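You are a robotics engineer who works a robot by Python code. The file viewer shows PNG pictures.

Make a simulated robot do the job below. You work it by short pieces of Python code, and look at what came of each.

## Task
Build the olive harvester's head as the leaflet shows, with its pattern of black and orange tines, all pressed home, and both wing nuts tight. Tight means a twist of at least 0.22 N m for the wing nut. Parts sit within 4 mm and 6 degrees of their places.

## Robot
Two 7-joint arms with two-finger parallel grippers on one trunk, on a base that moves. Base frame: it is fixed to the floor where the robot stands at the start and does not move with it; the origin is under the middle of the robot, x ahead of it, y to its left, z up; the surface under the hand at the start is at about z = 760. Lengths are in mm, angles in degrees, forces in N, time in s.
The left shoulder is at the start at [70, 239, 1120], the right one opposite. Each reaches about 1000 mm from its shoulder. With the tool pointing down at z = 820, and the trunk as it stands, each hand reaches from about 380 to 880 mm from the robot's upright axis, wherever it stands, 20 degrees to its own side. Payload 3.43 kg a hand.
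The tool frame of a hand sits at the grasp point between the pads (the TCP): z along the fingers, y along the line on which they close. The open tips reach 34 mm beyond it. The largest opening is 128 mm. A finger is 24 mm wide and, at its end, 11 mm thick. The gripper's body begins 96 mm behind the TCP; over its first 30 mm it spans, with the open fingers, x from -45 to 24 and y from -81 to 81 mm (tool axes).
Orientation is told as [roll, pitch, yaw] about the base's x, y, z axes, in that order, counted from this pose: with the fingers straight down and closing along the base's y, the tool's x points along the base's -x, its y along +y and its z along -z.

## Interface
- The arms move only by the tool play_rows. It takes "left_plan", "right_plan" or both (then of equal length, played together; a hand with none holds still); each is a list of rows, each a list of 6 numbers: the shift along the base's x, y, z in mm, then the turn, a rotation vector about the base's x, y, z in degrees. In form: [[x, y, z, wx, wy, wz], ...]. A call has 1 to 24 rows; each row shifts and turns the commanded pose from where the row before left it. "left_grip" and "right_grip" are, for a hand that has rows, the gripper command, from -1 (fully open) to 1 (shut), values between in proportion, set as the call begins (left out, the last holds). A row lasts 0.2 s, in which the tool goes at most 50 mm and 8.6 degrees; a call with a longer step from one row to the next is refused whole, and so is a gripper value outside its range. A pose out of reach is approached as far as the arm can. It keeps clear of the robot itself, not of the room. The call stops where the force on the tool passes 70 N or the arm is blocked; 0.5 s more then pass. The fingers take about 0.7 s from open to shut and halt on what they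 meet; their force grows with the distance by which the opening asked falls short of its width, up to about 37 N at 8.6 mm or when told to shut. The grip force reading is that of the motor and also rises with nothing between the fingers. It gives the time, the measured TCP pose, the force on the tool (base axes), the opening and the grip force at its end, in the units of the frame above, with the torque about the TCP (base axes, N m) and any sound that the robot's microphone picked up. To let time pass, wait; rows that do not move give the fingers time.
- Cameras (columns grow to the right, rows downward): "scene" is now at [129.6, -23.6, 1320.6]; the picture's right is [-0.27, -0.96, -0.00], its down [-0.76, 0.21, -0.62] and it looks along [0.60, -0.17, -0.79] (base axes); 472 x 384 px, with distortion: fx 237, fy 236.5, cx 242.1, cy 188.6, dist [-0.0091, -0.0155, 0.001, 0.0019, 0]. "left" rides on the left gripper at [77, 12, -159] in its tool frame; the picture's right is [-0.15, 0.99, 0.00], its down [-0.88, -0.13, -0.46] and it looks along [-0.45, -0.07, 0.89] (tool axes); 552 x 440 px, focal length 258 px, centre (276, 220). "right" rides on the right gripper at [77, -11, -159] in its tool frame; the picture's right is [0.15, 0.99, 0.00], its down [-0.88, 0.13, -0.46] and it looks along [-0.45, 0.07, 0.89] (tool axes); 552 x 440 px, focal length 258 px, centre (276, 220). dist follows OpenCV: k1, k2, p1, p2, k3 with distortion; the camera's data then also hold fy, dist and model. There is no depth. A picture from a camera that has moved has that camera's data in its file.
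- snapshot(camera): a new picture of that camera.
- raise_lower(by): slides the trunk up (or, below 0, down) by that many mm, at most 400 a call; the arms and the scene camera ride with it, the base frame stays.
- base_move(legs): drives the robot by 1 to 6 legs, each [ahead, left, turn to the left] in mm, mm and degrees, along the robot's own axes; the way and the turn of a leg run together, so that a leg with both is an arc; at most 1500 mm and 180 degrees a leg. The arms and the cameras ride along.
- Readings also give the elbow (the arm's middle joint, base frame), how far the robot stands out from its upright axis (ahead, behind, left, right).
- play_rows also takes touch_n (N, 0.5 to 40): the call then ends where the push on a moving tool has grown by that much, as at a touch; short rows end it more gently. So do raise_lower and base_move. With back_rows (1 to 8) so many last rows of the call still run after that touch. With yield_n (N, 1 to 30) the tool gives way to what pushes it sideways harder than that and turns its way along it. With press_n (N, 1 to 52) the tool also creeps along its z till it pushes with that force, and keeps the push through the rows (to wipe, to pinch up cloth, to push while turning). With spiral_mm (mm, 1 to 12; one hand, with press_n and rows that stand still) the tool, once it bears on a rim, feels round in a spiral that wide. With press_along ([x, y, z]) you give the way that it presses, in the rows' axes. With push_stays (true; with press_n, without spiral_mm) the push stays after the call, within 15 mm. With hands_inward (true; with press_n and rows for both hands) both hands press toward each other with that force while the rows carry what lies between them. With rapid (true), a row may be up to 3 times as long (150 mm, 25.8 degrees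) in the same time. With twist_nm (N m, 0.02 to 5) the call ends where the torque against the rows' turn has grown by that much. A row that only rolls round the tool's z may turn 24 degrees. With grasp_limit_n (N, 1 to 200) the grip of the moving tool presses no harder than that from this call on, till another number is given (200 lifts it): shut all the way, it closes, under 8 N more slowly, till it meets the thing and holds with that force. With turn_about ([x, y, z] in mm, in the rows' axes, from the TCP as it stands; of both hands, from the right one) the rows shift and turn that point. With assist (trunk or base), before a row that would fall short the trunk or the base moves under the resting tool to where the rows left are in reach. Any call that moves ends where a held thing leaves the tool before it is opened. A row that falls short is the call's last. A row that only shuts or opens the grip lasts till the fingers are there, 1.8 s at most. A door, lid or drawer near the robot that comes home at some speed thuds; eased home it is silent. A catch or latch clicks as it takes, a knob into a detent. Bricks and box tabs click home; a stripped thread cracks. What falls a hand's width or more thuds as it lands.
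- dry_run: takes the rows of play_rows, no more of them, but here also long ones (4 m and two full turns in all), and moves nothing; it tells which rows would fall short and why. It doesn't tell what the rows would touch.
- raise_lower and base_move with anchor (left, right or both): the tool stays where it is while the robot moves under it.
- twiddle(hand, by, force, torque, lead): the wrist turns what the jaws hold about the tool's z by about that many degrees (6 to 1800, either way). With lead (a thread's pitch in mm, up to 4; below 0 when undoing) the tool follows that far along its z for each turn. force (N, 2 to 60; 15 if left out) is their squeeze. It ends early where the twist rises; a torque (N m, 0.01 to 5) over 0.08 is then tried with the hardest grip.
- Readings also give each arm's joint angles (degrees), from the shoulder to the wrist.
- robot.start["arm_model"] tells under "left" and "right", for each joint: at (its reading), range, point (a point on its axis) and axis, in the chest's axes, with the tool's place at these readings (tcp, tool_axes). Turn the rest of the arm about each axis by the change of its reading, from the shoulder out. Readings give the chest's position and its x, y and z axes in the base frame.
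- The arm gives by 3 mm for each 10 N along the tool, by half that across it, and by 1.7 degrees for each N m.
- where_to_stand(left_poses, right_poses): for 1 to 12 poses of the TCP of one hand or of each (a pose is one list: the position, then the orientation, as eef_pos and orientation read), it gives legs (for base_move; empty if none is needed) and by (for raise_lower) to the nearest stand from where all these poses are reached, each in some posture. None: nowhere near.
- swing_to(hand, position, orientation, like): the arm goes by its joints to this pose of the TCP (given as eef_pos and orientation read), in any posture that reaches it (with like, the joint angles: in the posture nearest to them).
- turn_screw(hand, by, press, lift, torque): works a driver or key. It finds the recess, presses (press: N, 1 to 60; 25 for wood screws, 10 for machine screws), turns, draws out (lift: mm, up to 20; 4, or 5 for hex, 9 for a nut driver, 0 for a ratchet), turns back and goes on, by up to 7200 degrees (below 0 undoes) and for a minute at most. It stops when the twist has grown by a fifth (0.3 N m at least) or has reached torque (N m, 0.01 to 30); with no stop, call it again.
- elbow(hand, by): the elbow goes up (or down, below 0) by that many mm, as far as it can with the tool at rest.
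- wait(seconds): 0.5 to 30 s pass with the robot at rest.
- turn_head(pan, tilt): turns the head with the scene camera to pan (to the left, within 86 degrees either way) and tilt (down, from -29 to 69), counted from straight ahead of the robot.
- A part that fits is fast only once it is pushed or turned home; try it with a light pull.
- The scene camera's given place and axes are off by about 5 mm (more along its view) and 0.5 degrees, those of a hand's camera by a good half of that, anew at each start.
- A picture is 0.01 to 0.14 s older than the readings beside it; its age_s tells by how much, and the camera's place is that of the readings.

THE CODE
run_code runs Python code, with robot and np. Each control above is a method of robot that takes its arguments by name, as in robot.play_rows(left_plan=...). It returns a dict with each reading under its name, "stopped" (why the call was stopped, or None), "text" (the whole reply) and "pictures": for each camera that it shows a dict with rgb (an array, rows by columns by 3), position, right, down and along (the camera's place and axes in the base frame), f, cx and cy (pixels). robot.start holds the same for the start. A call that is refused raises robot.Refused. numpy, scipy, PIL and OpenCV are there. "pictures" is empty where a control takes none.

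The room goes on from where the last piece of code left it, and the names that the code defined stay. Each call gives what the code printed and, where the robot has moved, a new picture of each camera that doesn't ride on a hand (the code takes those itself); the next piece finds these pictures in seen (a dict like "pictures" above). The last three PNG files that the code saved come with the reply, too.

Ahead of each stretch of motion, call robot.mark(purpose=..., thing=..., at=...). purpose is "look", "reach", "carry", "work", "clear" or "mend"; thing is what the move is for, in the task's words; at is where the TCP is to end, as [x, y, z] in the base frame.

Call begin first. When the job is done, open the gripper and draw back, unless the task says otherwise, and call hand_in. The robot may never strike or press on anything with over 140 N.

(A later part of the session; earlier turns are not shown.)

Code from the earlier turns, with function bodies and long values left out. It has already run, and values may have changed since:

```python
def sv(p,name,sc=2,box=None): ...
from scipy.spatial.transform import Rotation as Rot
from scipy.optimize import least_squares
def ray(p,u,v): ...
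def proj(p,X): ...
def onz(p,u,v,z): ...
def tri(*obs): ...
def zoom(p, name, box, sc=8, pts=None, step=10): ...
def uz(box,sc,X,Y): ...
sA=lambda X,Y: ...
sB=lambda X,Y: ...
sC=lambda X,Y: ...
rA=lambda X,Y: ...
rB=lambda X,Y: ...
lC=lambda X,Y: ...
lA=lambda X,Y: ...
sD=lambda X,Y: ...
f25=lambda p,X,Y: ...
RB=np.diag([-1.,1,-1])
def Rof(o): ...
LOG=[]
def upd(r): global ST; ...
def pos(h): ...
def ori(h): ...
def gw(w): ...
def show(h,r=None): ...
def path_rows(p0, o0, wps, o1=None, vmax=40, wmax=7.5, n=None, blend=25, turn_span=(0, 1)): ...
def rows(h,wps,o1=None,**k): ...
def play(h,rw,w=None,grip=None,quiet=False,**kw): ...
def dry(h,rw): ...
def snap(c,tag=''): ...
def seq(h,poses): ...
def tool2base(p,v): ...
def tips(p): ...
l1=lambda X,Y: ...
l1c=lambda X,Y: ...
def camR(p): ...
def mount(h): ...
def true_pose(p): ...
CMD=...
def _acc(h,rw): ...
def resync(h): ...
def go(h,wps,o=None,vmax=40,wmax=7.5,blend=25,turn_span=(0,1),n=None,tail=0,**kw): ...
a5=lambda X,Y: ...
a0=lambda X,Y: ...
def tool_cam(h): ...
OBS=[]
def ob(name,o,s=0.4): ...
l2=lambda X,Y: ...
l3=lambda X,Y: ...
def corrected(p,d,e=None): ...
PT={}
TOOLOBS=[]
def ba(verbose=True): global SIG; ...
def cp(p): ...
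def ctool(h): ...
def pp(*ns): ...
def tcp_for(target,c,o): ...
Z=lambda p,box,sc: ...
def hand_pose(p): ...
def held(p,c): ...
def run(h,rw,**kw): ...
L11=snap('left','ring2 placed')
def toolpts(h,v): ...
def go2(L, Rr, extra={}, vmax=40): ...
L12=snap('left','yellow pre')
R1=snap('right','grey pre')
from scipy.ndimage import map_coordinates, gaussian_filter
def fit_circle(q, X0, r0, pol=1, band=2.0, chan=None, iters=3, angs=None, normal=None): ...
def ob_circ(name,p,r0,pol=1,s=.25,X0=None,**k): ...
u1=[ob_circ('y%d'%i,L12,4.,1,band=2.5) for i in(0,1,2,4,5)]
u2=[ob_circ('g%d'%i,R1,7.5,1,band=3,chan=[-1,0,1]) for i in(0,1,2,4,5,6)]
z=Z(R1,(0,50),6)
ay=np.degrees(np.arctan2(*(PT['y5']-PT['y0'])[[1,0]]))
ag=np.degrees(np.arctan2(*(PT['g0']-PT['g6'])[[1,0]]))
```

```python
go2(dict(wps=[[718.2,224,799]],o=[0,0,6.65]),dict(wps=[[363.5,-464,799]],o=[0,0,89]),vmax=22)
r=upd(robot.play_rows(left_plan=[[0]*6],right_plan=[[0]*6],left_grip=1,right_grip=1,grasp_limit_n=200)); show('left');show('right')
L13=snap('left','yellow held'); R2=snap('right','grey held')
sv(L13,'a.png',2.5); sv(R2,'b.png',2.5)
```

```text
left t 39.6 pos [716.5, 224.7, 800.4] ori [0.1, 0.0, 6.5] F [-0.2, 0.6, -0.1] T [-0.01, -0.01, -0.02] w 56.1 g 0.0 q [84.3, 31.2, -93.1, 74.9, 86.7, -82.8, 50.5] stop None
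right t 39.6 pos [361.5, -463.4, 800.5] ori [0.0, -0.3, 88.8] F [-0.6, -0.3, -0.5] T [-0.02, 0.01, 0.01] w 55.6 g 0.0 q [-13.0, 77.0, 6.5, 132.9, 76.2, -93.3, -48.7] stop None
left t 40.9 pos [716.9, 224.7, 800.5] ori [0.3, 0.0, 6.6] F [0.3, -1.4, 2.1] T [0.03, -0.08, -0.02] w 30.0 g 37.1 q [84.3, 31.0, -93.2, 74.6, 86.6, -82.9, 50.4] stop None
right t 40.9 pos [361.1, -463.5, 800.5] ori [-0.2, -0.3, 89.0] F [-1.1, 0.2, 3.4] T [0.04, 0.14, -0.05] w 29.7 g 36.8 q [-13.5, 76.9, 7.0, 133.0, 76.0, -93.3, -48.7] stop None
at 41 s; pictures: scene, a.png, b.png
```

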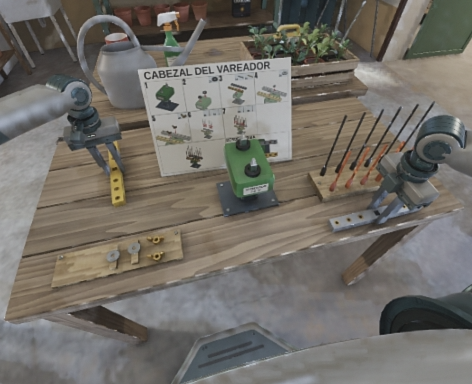

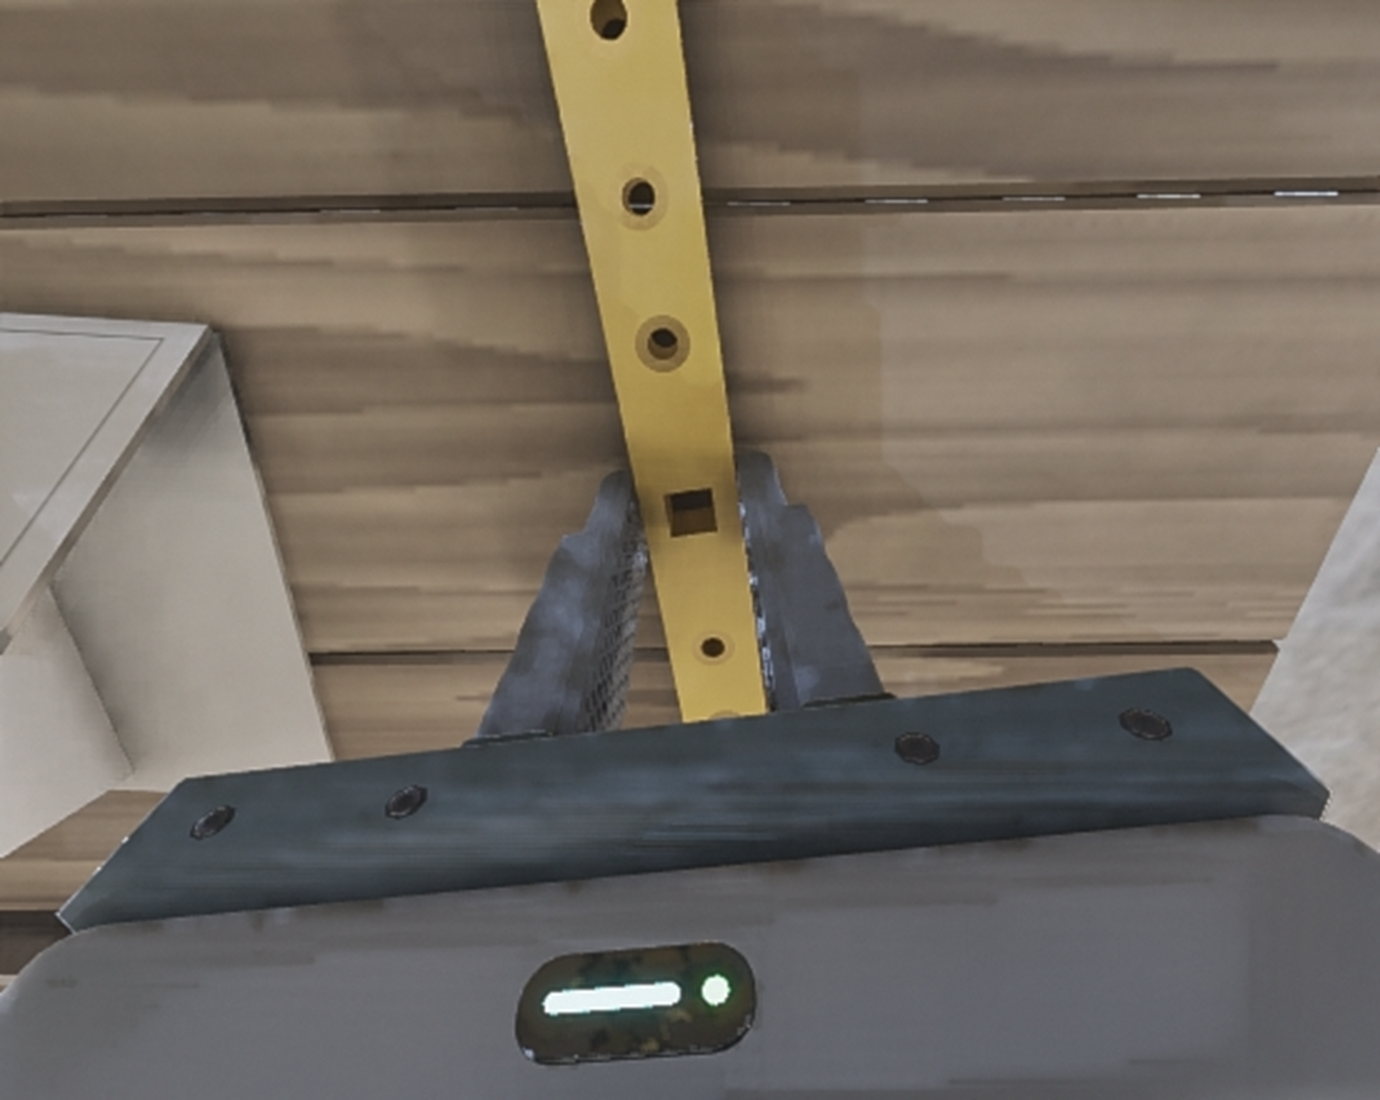

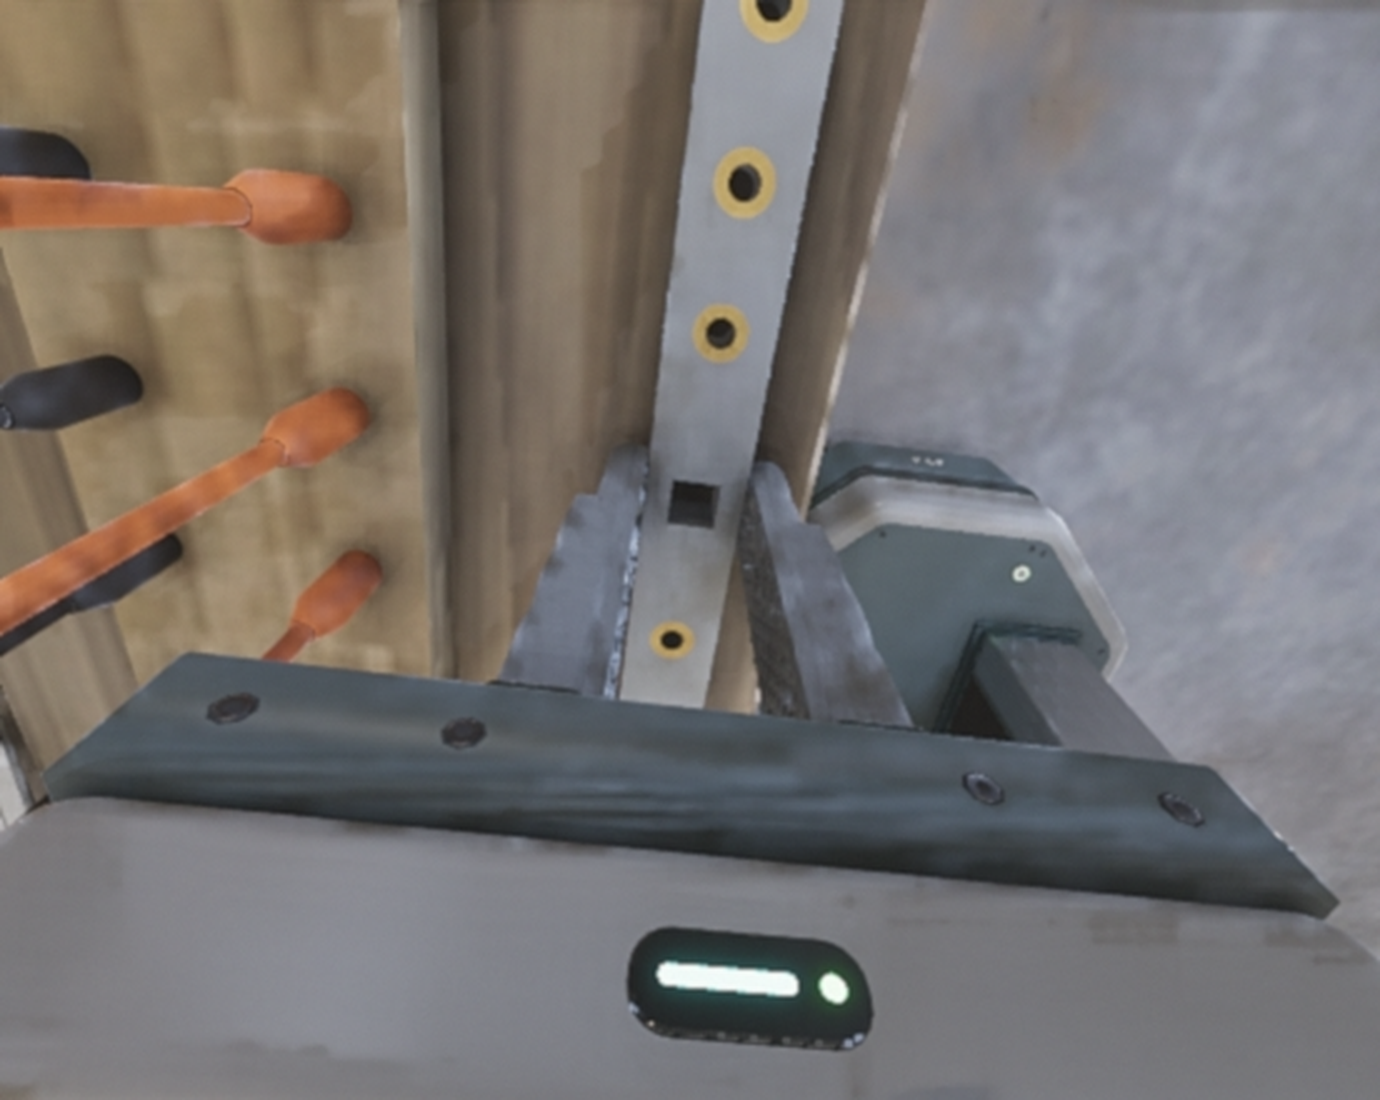

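```python
robot.mark(purpose='carry',thing='grey bar',at=[572.4,-148.5,958])
go2(dict(wps=[[718,224,900],[600,230,1000],[520,200,1010]],o=[0,0,-91.1],turn_span=(.25,1),blend=60),
    dict(wps=[[362,-464,900],[375,-330,1060],[572.4,-148.5,1050],[572.4,-148.5,1000]],o=[0,0,88.9],blend=60))
R3=snap('right','grey over rear'); L14=snap('left','yellow lifted')
sv(R3,'a.png',2.5); sv(L14,'b.png',2)
```

```text
left t 42.9 pos [699.7, 220.4, 907.2] ori [0.5, -0.1, -5.0] F [0.2, 0.3, -0.2] T [0.07, 0.01, 0.02] w 0.0 g 29.3 q [93.6, 33.4, -91.2, 81.4, 92.3, -91.2, 43.0] stop stopped in row 9 (left hand): the held thing left the tool; the commanded pose is now the measured one
right t 42.9 pos [367.6, -396.3, 981.8] ori [-0.2, -0.3, 89.0] F [0.8, -0.6, -2.0] T [0.08, 0.03, 0.02] w 29.7 g 37.0 q [-11.1, 110.3, 19.7, 137.7, 109.0, -80.2, -37.2] stop stopped in row 9 (left hand): the held thing left the tool; the commanded pose is now the measured one
at 43 s; pictures: scene, a.png, b.png
```

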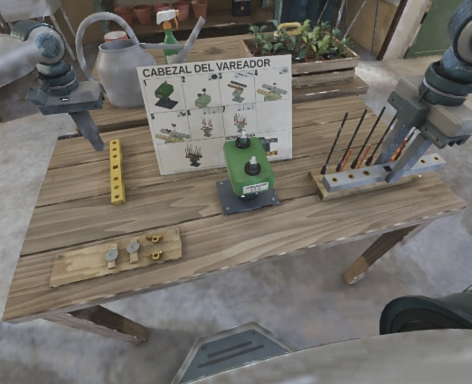

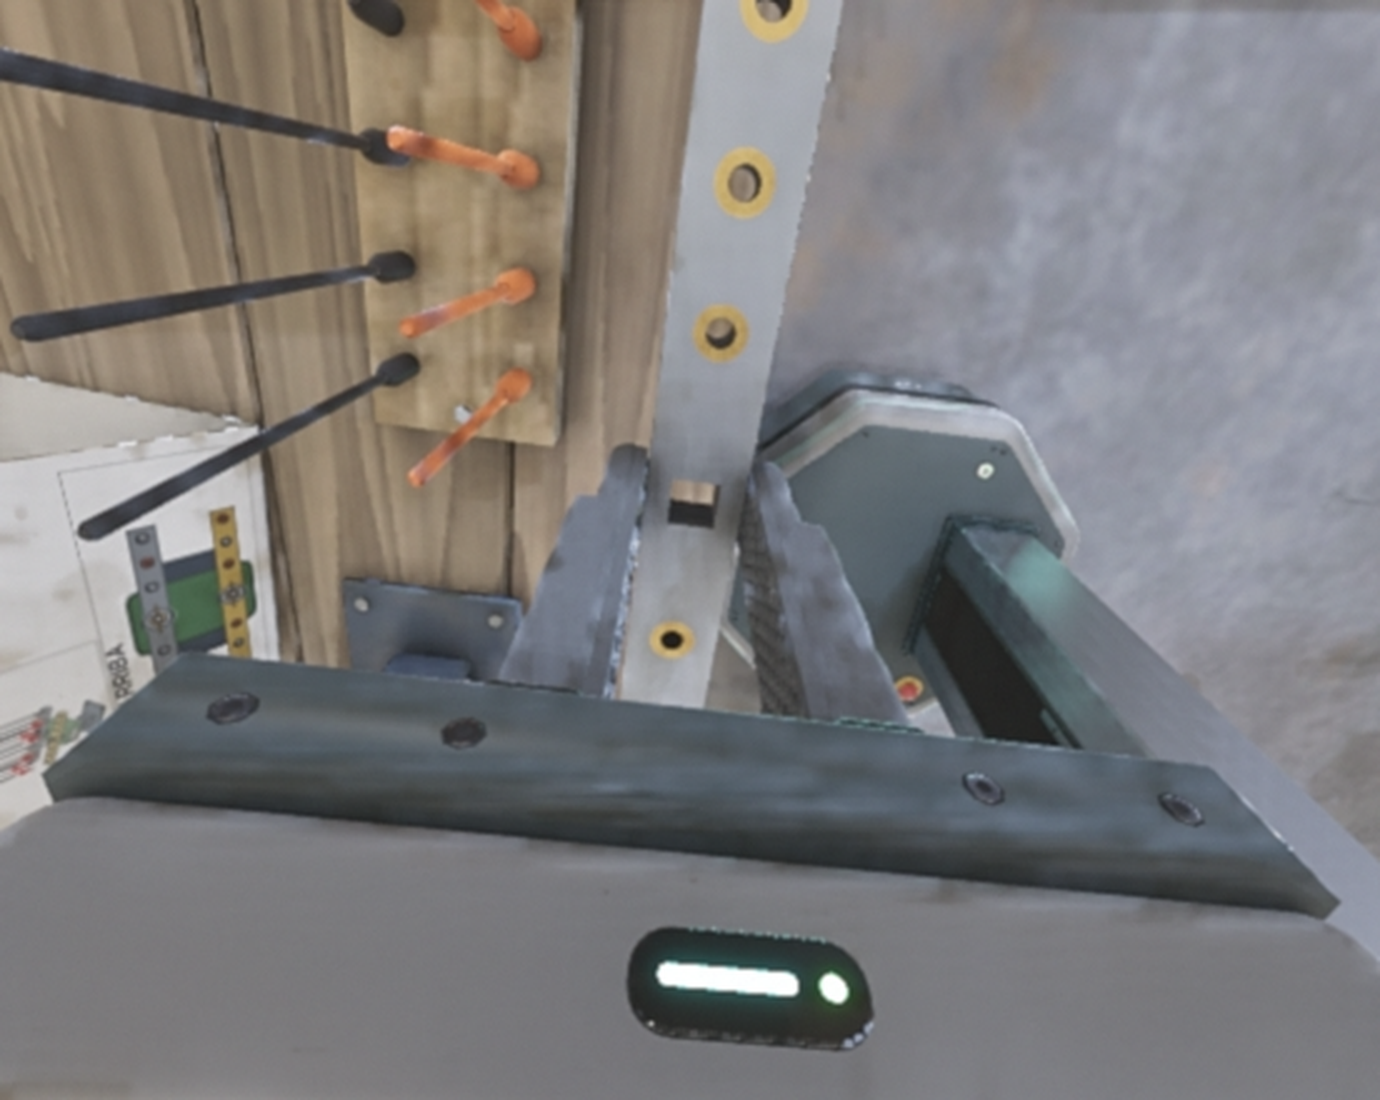

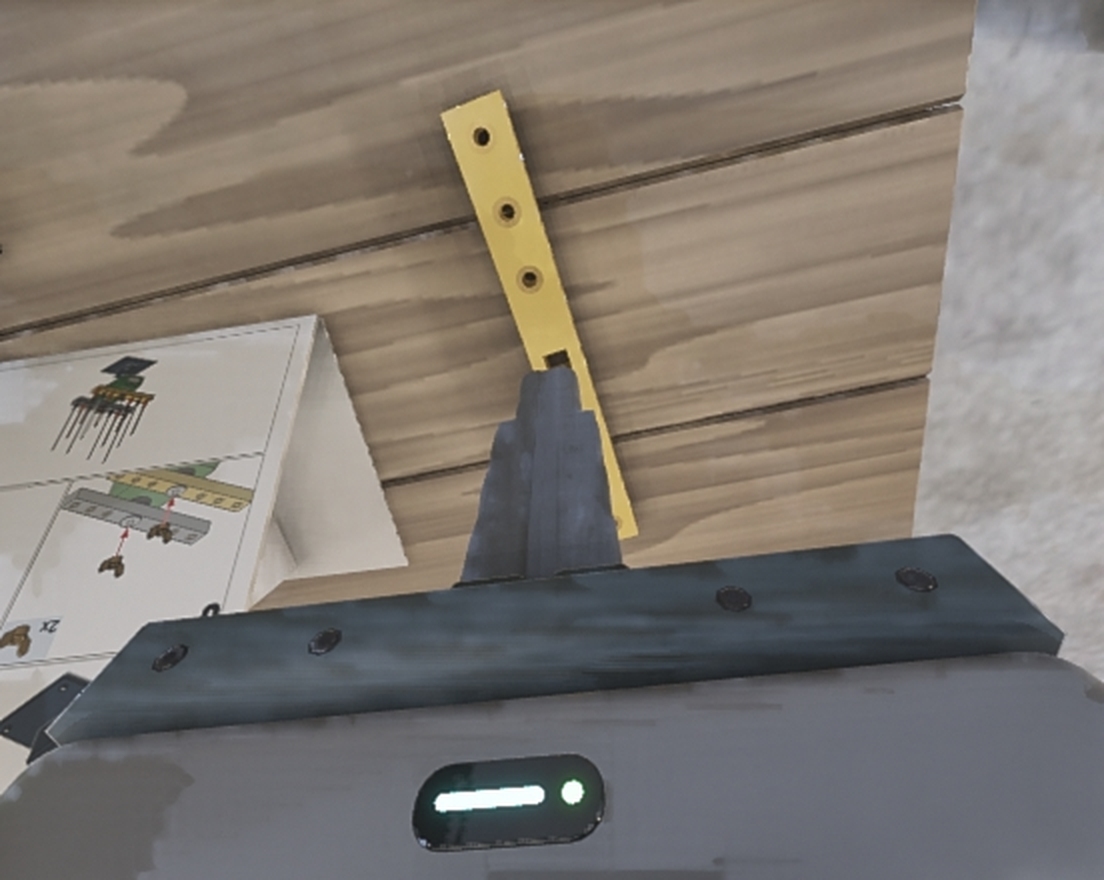

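```python
print(LOG[-1])
q=cp(L14)
for i in (0,1,2):
    c_,r_,e_,n_=fit_circle(q,PT['y%d'%i],4,1,band=3.5); print(i,c_,c_-PT['y%d'%i],r_,e_,n_)
zoom(L14,'a.png',(205,35,335,280),5,pts=proj(q,[PT['y%d'%i] for i in range(6)]))
zoom(L13,'b.png',(225,160,335,260),10,pts=proj(cp(L13),[PT['y3']]))
zoom(R2,'c.png',(225,160,335,260),10,pts=proj(cp(R2),[PT['g3']]))
```

```text
clock: 42.9
left_eef_pos: [699.7, 220.4, 907.2]
left_orientation: [0.5, -0.1, -5.0]
left_contact_force: [0.2, 0.3, -0.2]
left_torque: [0.07, 0.01, 0.02]
left_gripper_width: 0.0
left_grasp_force: 29.3
left_joint angles: [93.6, 33.4, -91.2, 81.4, 92.3, -91.2, 43.0]
left_elbow: [444.3, 447.1, 1135.3]
right_eef_pos: [367.6, -396.3, 981.8]
right_orientation: [-0.2, -0.3, 89.0]
right_contact_force: [0.8, -0.6, -2.0]
right_torque: [0.08, 0.03, 0.02]
right_gripper_width: 29.7
right_grasp_force: 37.0
right_joint angles: [-11.1, 110.3, 19.7, 137.7, 109.0, -80.2, -37.2]
right_elbow: [130.5, -637.2, 1267.1]
left joints allow a turn about the tool's z of: [210.0, -130.0]
right joints allow a turn about the tool's z of: [230.0, -130.0]
trunk travel left (down, up): [-599.0, 341.0]
robot x, y, heading: [-1.6, -1.0, 0.1]
stands out: [754.0, 299.0, 520.0, 726.0]
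chest position: [5.5, -1.8, 1115.3]
chest axes: [[1.0, 0.0002, -0.0044], [-0.0002, 1.0, 0.003], [0.0044, -0.003, 1.0]]
head pan, tilt: [-15.6, 51.6]
stopped in row 9 (left hand): the held thing left the tool; the commanded pose is now the measured one
0 [598.21 209.17 780.29] [-0.48 -1.1   0.  ] 3.8108841590856266 0.10725812158321177 48
1 [632.82 212.43 780.25] [-0.79 -2.1   0.  ] 3.466128501398925 0.2722295256536278 48
2 [667.88 214.79 780.28] [-0.52 -3.62  0.  ] 3.93437188316279 0.17047900191034004 48
at 43 s; pictures: a.png, b.png, c.png
```

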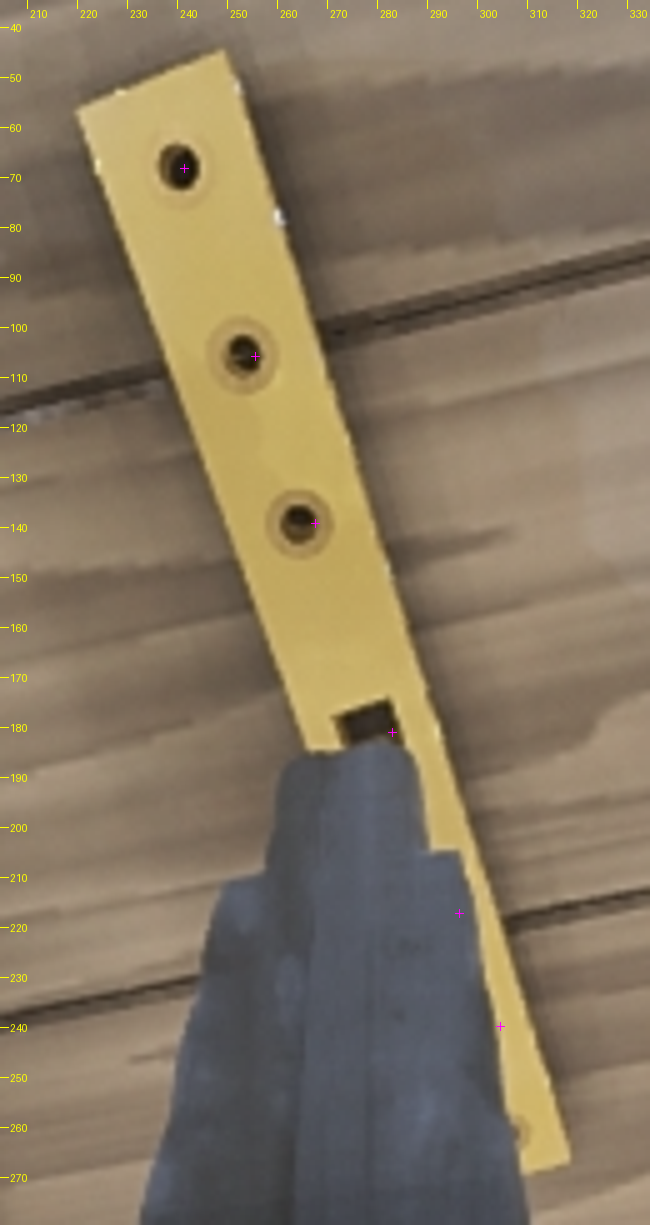

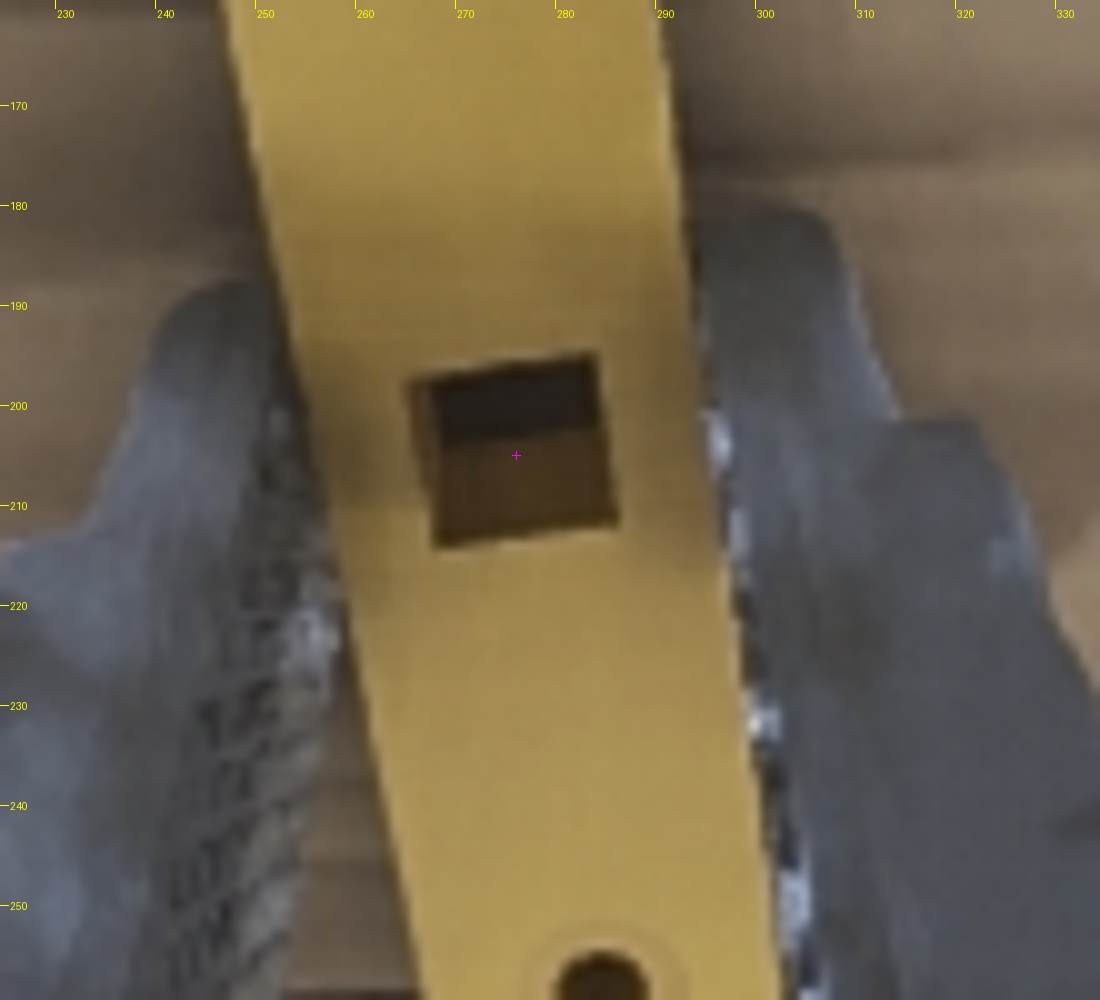

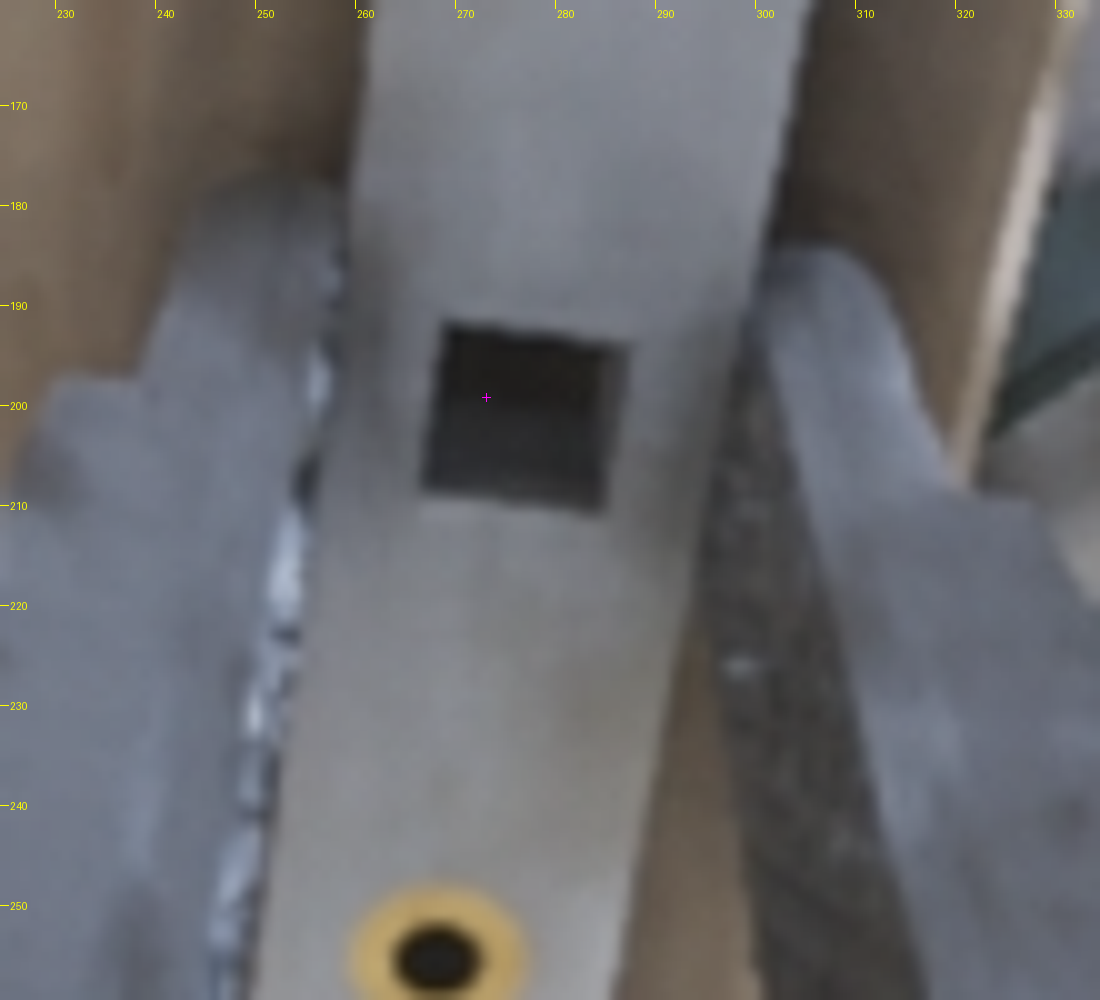

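```python
L14['tag']='yellow slipped'; R3['tag']='grey mid'
robot.mark(purpose='carry',thing='grey bar',at=[572.4,-148.5,958])
go('right',[[385,-325,1058],[572.4,-148.5,1050],[572.4,-148.5,1000]],[0,0,88.9],blend=50,vmax=32)
R4=snap('right','grey over rear'); sv(R4,'a.png',2.5)
zoom(R4,'b.png',(255,80,420,225),8,pts=proj(cp(R4),[PT[n] for n in('sqF','studF','studR','pFR')]))
```

```text
right t 46.5 pos [572.8, -148.9, 1000.9] ori [-0.4, 0.2, 89.0] F [-0.4, -0.1, -2.4] T [0.0, 0.03, 0.02] w 29.7 g 37.2 q [-66.3, 146.4, 76.0, 105.8, 108.2, -84.4, -20.0] stop None
at 46 s; pictures: scene, a.png, b.png
```

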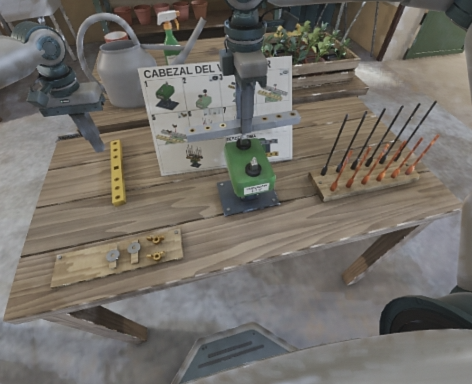

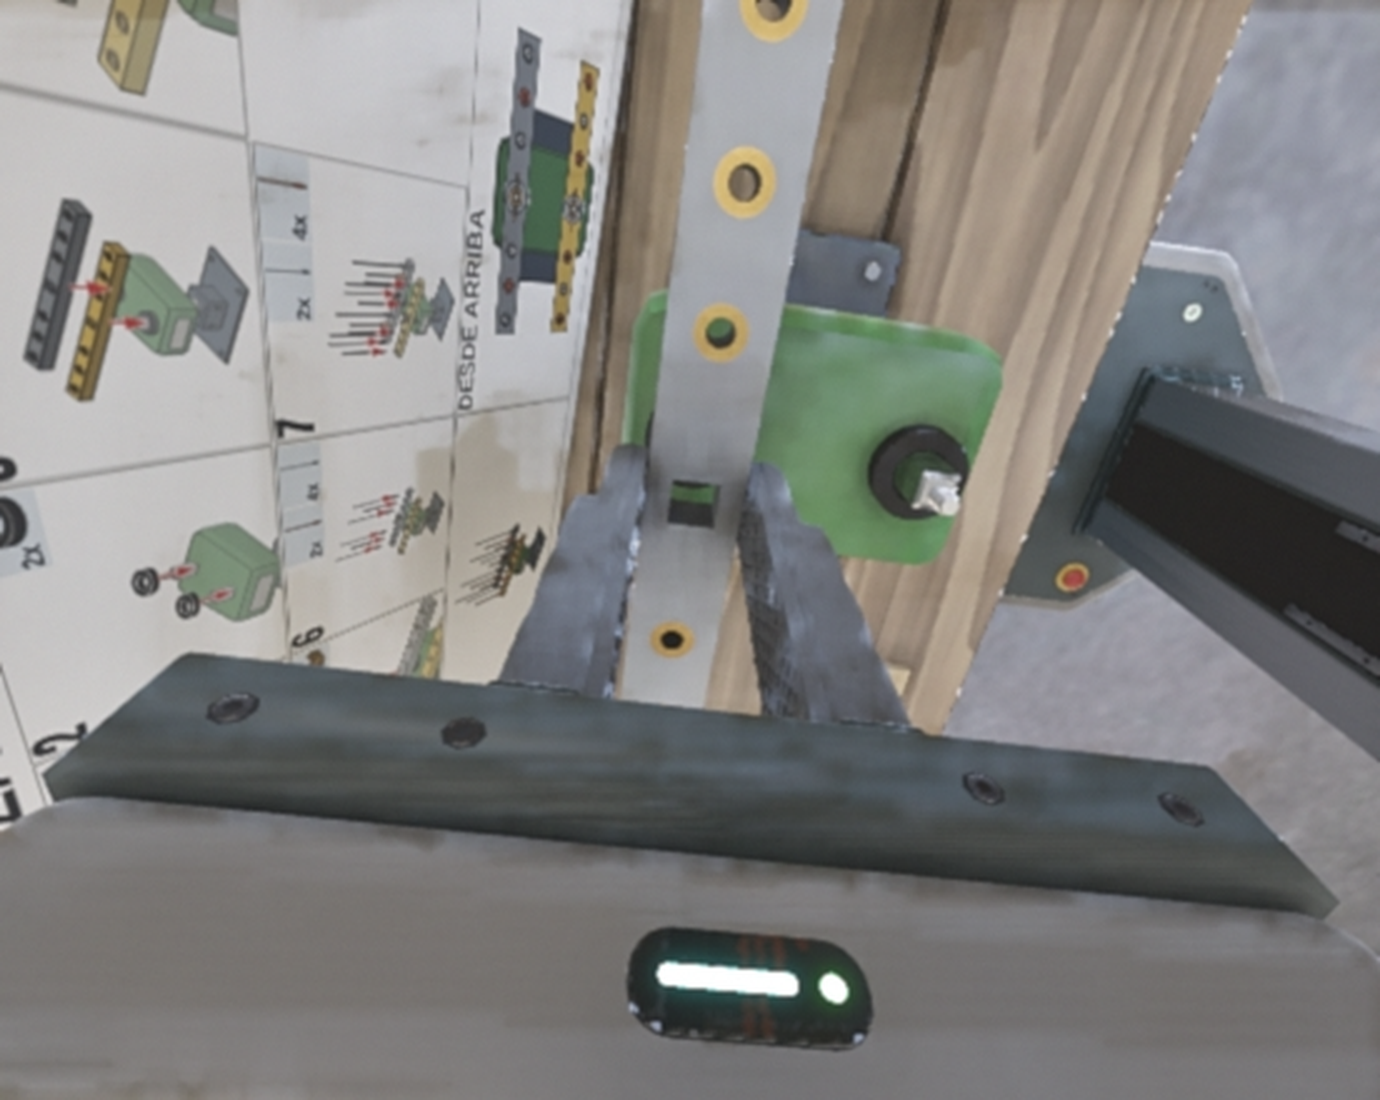

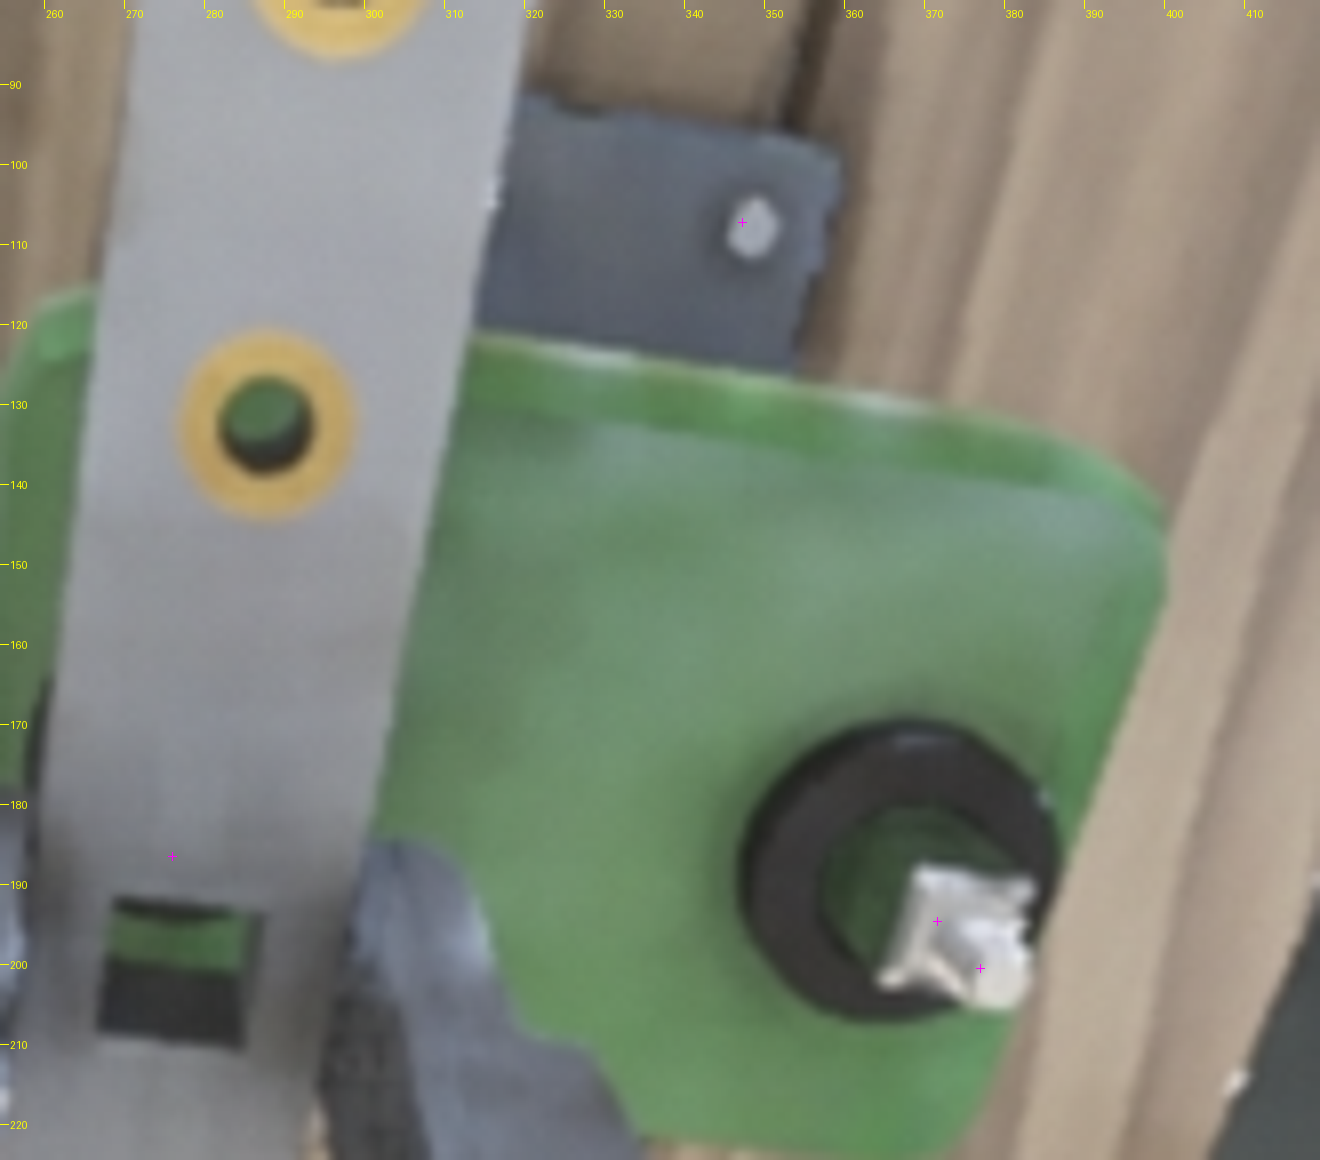

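```python
z=Z(R4,(255,80),8); ob('pFR',z(753,227),.3); ob('sqF',z(955,933),.5); ob('studF',z(997,980),.5)
def bar_in_hand(p,zt):
    h=p['cam']; T=ctool(h); T['rgb']=p['rgb']; out=[]
    for x in (85,50,-50):
        if h=='right': c_,r_,e_,n_=fit_circle(T,[x,0,zt],7.4,1,band=3.5,chan=[-1,0,1])
        else: c_,r_,e_,n_=fit_circle(T,[x,0,zt],3.9,1,band=3)
        print('  hole',x,c_,round(r_,2),round(e_,2)); out.append(proj(T,c_))
    def f(v):
        R=Rot.from_euler('zy',v[3:5],degrees=True).as_matrix()
        return (proj(T,np.array([[85,0,0],[50,0,0],[-50,0,0.]])@R.T+v[:3])-np.array(out)).ravel()
    s=least_squares(f,[0,0,zt,0,0]); print('  pose in hand',s.x,s.fun); return s.x,out
v,o_=bar_in_hand(R4,20.3); bar_in_hand(R2,20.3)
zoom(R3,'a.png',(0,0,235,265),5,pts=proj(cp(R3),[PT[n] for n in('bt0','bt1','ot2','rackS','pFR')]))
```

```text
hole 85 [84.11  0.11 20.3 ] 7.4 0.03
  hole 50 [48.98  0.17 20.3 ] 7.33 0.04
  hole -50 [-51.16   0.22  20.3 ] 7.31 0.05
  pose in hand [-0.93  0.16 19.83 -0.06  0.17] [ 0.02  0.   -0.02 -0.    0.01  0.  ]
  hole 85 [84.01  0.16 20.3 ] 7.41 0.03
  hole 50 [48.86  0.18 20.3 ] 7.37 0.07
  hole -50 [-51.28   0.24  20.3 ] 7.39 0.05
  pose in hand [-1.03  0.17 19.75 -0.05  0.22] [-0. -0.  0.  0. -0. -0.]
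at 46 s; pictures: a.png
```

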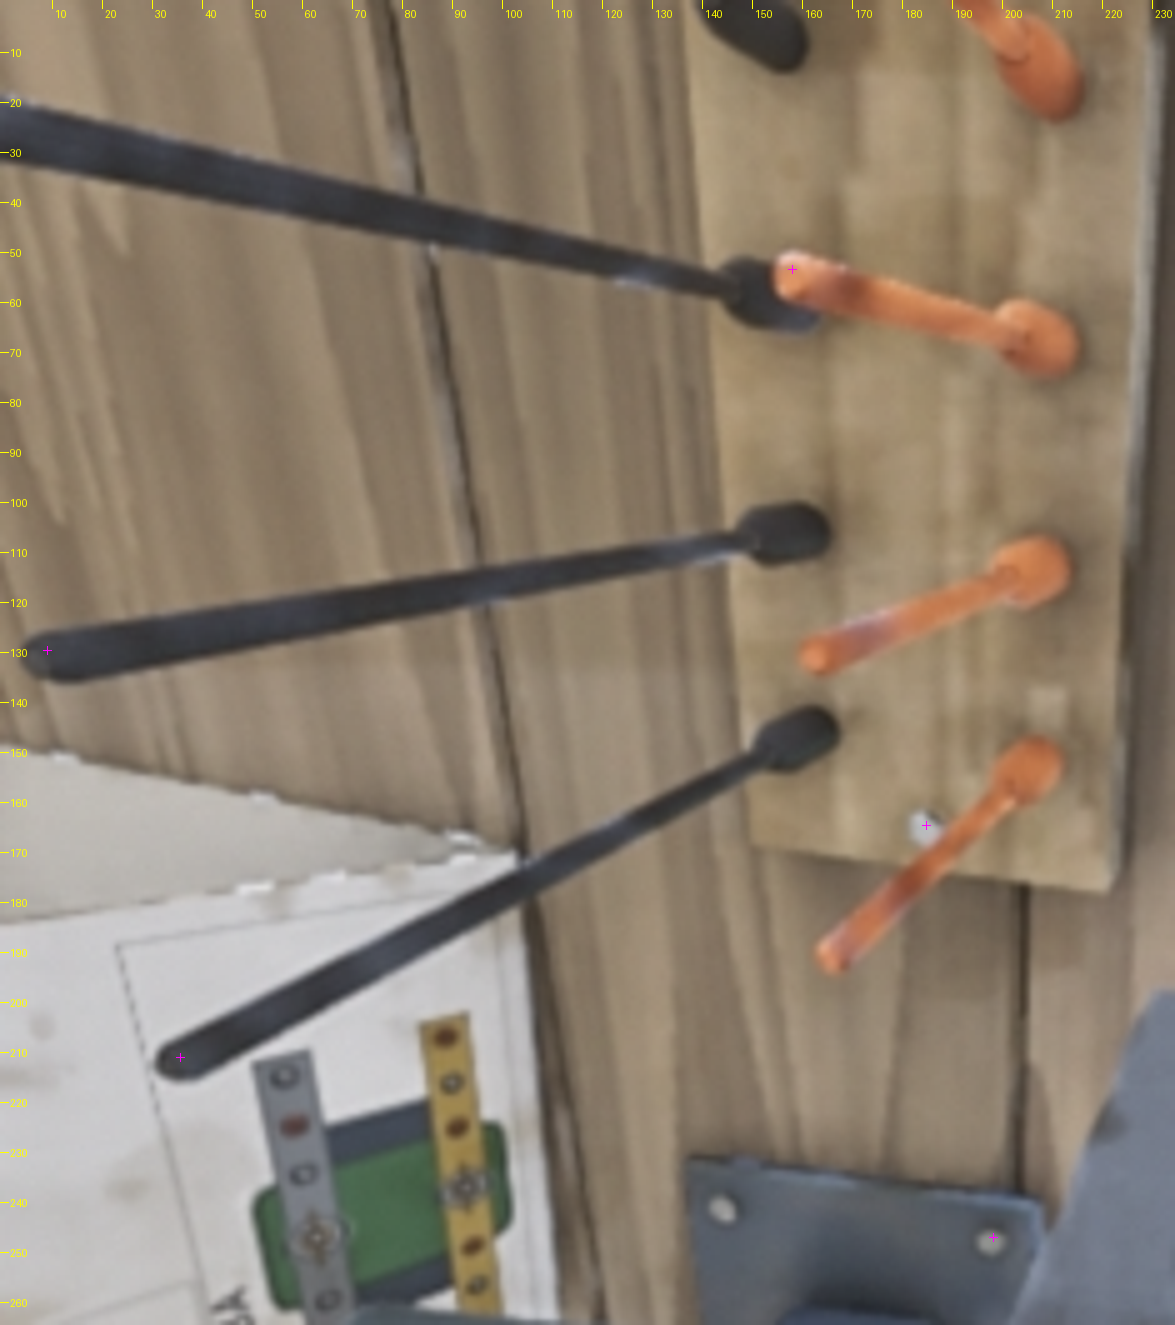

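```python
z=Z(R3,(0,0),5); ob('bt0',z(180,1060),.7); ob('bt1',z(54,657),.7); ob('ot2',z(795,274),.7); ob('pFR',z(990,1242),.3); ob('rackS',z(925,827),.5)
ob('ot1',z(819,656),.6); ob('ot0',z(834,954),.6); ob('ot1',sB(587,462),.5); ob('ot0',sB(440,490),.5)
for x,uv in zip((85,50,-50),o_): TOOLOBS.append(('right',np.array([x+v[0],0,v[2]]),uv,np.array([.35,3])))
ba(); pp('sqF','sqR','studF','bt0','bt1','ot0','ot1','ot2')
v,o_=bar_in_hand(R4,20.3)
t,R=hand_pose(R4); print('hand',t,Rot.from_matrix(R@RB).as_euler('xyz',degrees=True),CMD['right'])
cb=np.array([v[0],v[1],v[2]+20]); print('bar bottom centre',held(R4,cb),'target',PT['sqR'])
print('housing angle',np.degrees(np.arctan2(*(PT['sqR']-PT['sqF'])[[1,0]])),np.degrees(np.arctan2(*(PT['pRL']-PT['pFL'])[[1,0]])),np.degrees(np.arctan2(*(PT['pFL']-PT['pFR'])[[1,0]])))
```

```text
rms 0.3771484499569718 {'left': array([ 1.32, -0.36, -1.04,  0.03, -0.25, -0.07]), 'right': array([-0.31,  1.75,  0.8 , -0.24,  0.05,  0.11]), 'scene': array([ 0.6 , -1.01,  3.23, -0.35,  0.06, -0.19])} sig [0.41 0.79 1.21 0.09 0.09 0.08 0.41 0.84 1.21 0.11 0.11 0.1  1.61 2.25 1.3  0.21 0.14 0.11]
sqF [ 482.5 -146.7  937.8] [0.4 0.5 1.4]
sqR [ 572.3 -148.4  937.8] [0.3 0.5 1.4]
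studF [ 482.6 -146.7  952. ] [0.4 0.5 1.4]
bt0 [ 522.7 -382.1  992.2] [0.9 0.8 1.6]
bt1 [ 521.7 -431.9  992.1] [1.  0.7 1.7]
ot0 [ 463.1 -380.8  931.9] [0.8 0.8 1.8]
ot1 [ 462.1 -430.4  931.8] [0.8 0.7 1.9]
ot2 [ 461.4 -480.8  932. ] [0.6 0.6 1.5]
  hole 85 [84.36 -0.09 20.3 ] 7.4 0.03
  hole 50 [49.22 -0.03 20.3 ] 7.33 0.04
  hole -50 [-50.94   0.04  20.3 ] 7.32 0.05
  pose in hand [-0.68 -0.03 19.79 -0.07  0.17] [ 0.02  0.   -0.02 -0.    0.01  0.  ]
hand [ 572.79 -148.92 1001.39] [-0.29  0.15 88.93] [array([ 572.4, -148.5, 1000. ]), array([ 0. ,  0. , 88.9])]
bar bottom centre [ 573.04 -148.35  961.6 ] target [ 572.33 -148.37  937.85]
housing angle -1.088904936537494 -1.1627832594934733 88.88143577057222
at 46 s; pictures: none, as the robot has not moved
```

```python
r=run('right',[[-.7,0,-4,0,0,0]]+[[0,0,-4,0,0,0]]*11,touch_n=6)
R5=snap('right','grey down')
zoom(R5,'a.png',(235,150,400,245),8,pts=proj(cp(R5),[PT[n] for n in('sqF','studF','studR','sqR')]))
```

```text
right t 47.7 pos [570.8, -149.2, 988.4] ori [-0.4, 0.2, 89.0] F [0.4, 0.6, -1.5] T [-0.02, 0.0, -0.02] w 29.7 g 37.2 q [-66.4, 146.4, 74.1, 106.6, 107.6, -82.4, -19.8] stop None
   >> ['right hand out of reach, approached as far as the arm can: row 4 (row 4: joint 1, 2 at its end (1 is at the shoulder); short by 4.0 mm and 0.0 degrees)']
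at 48 s; pictures: scene, a.png
```

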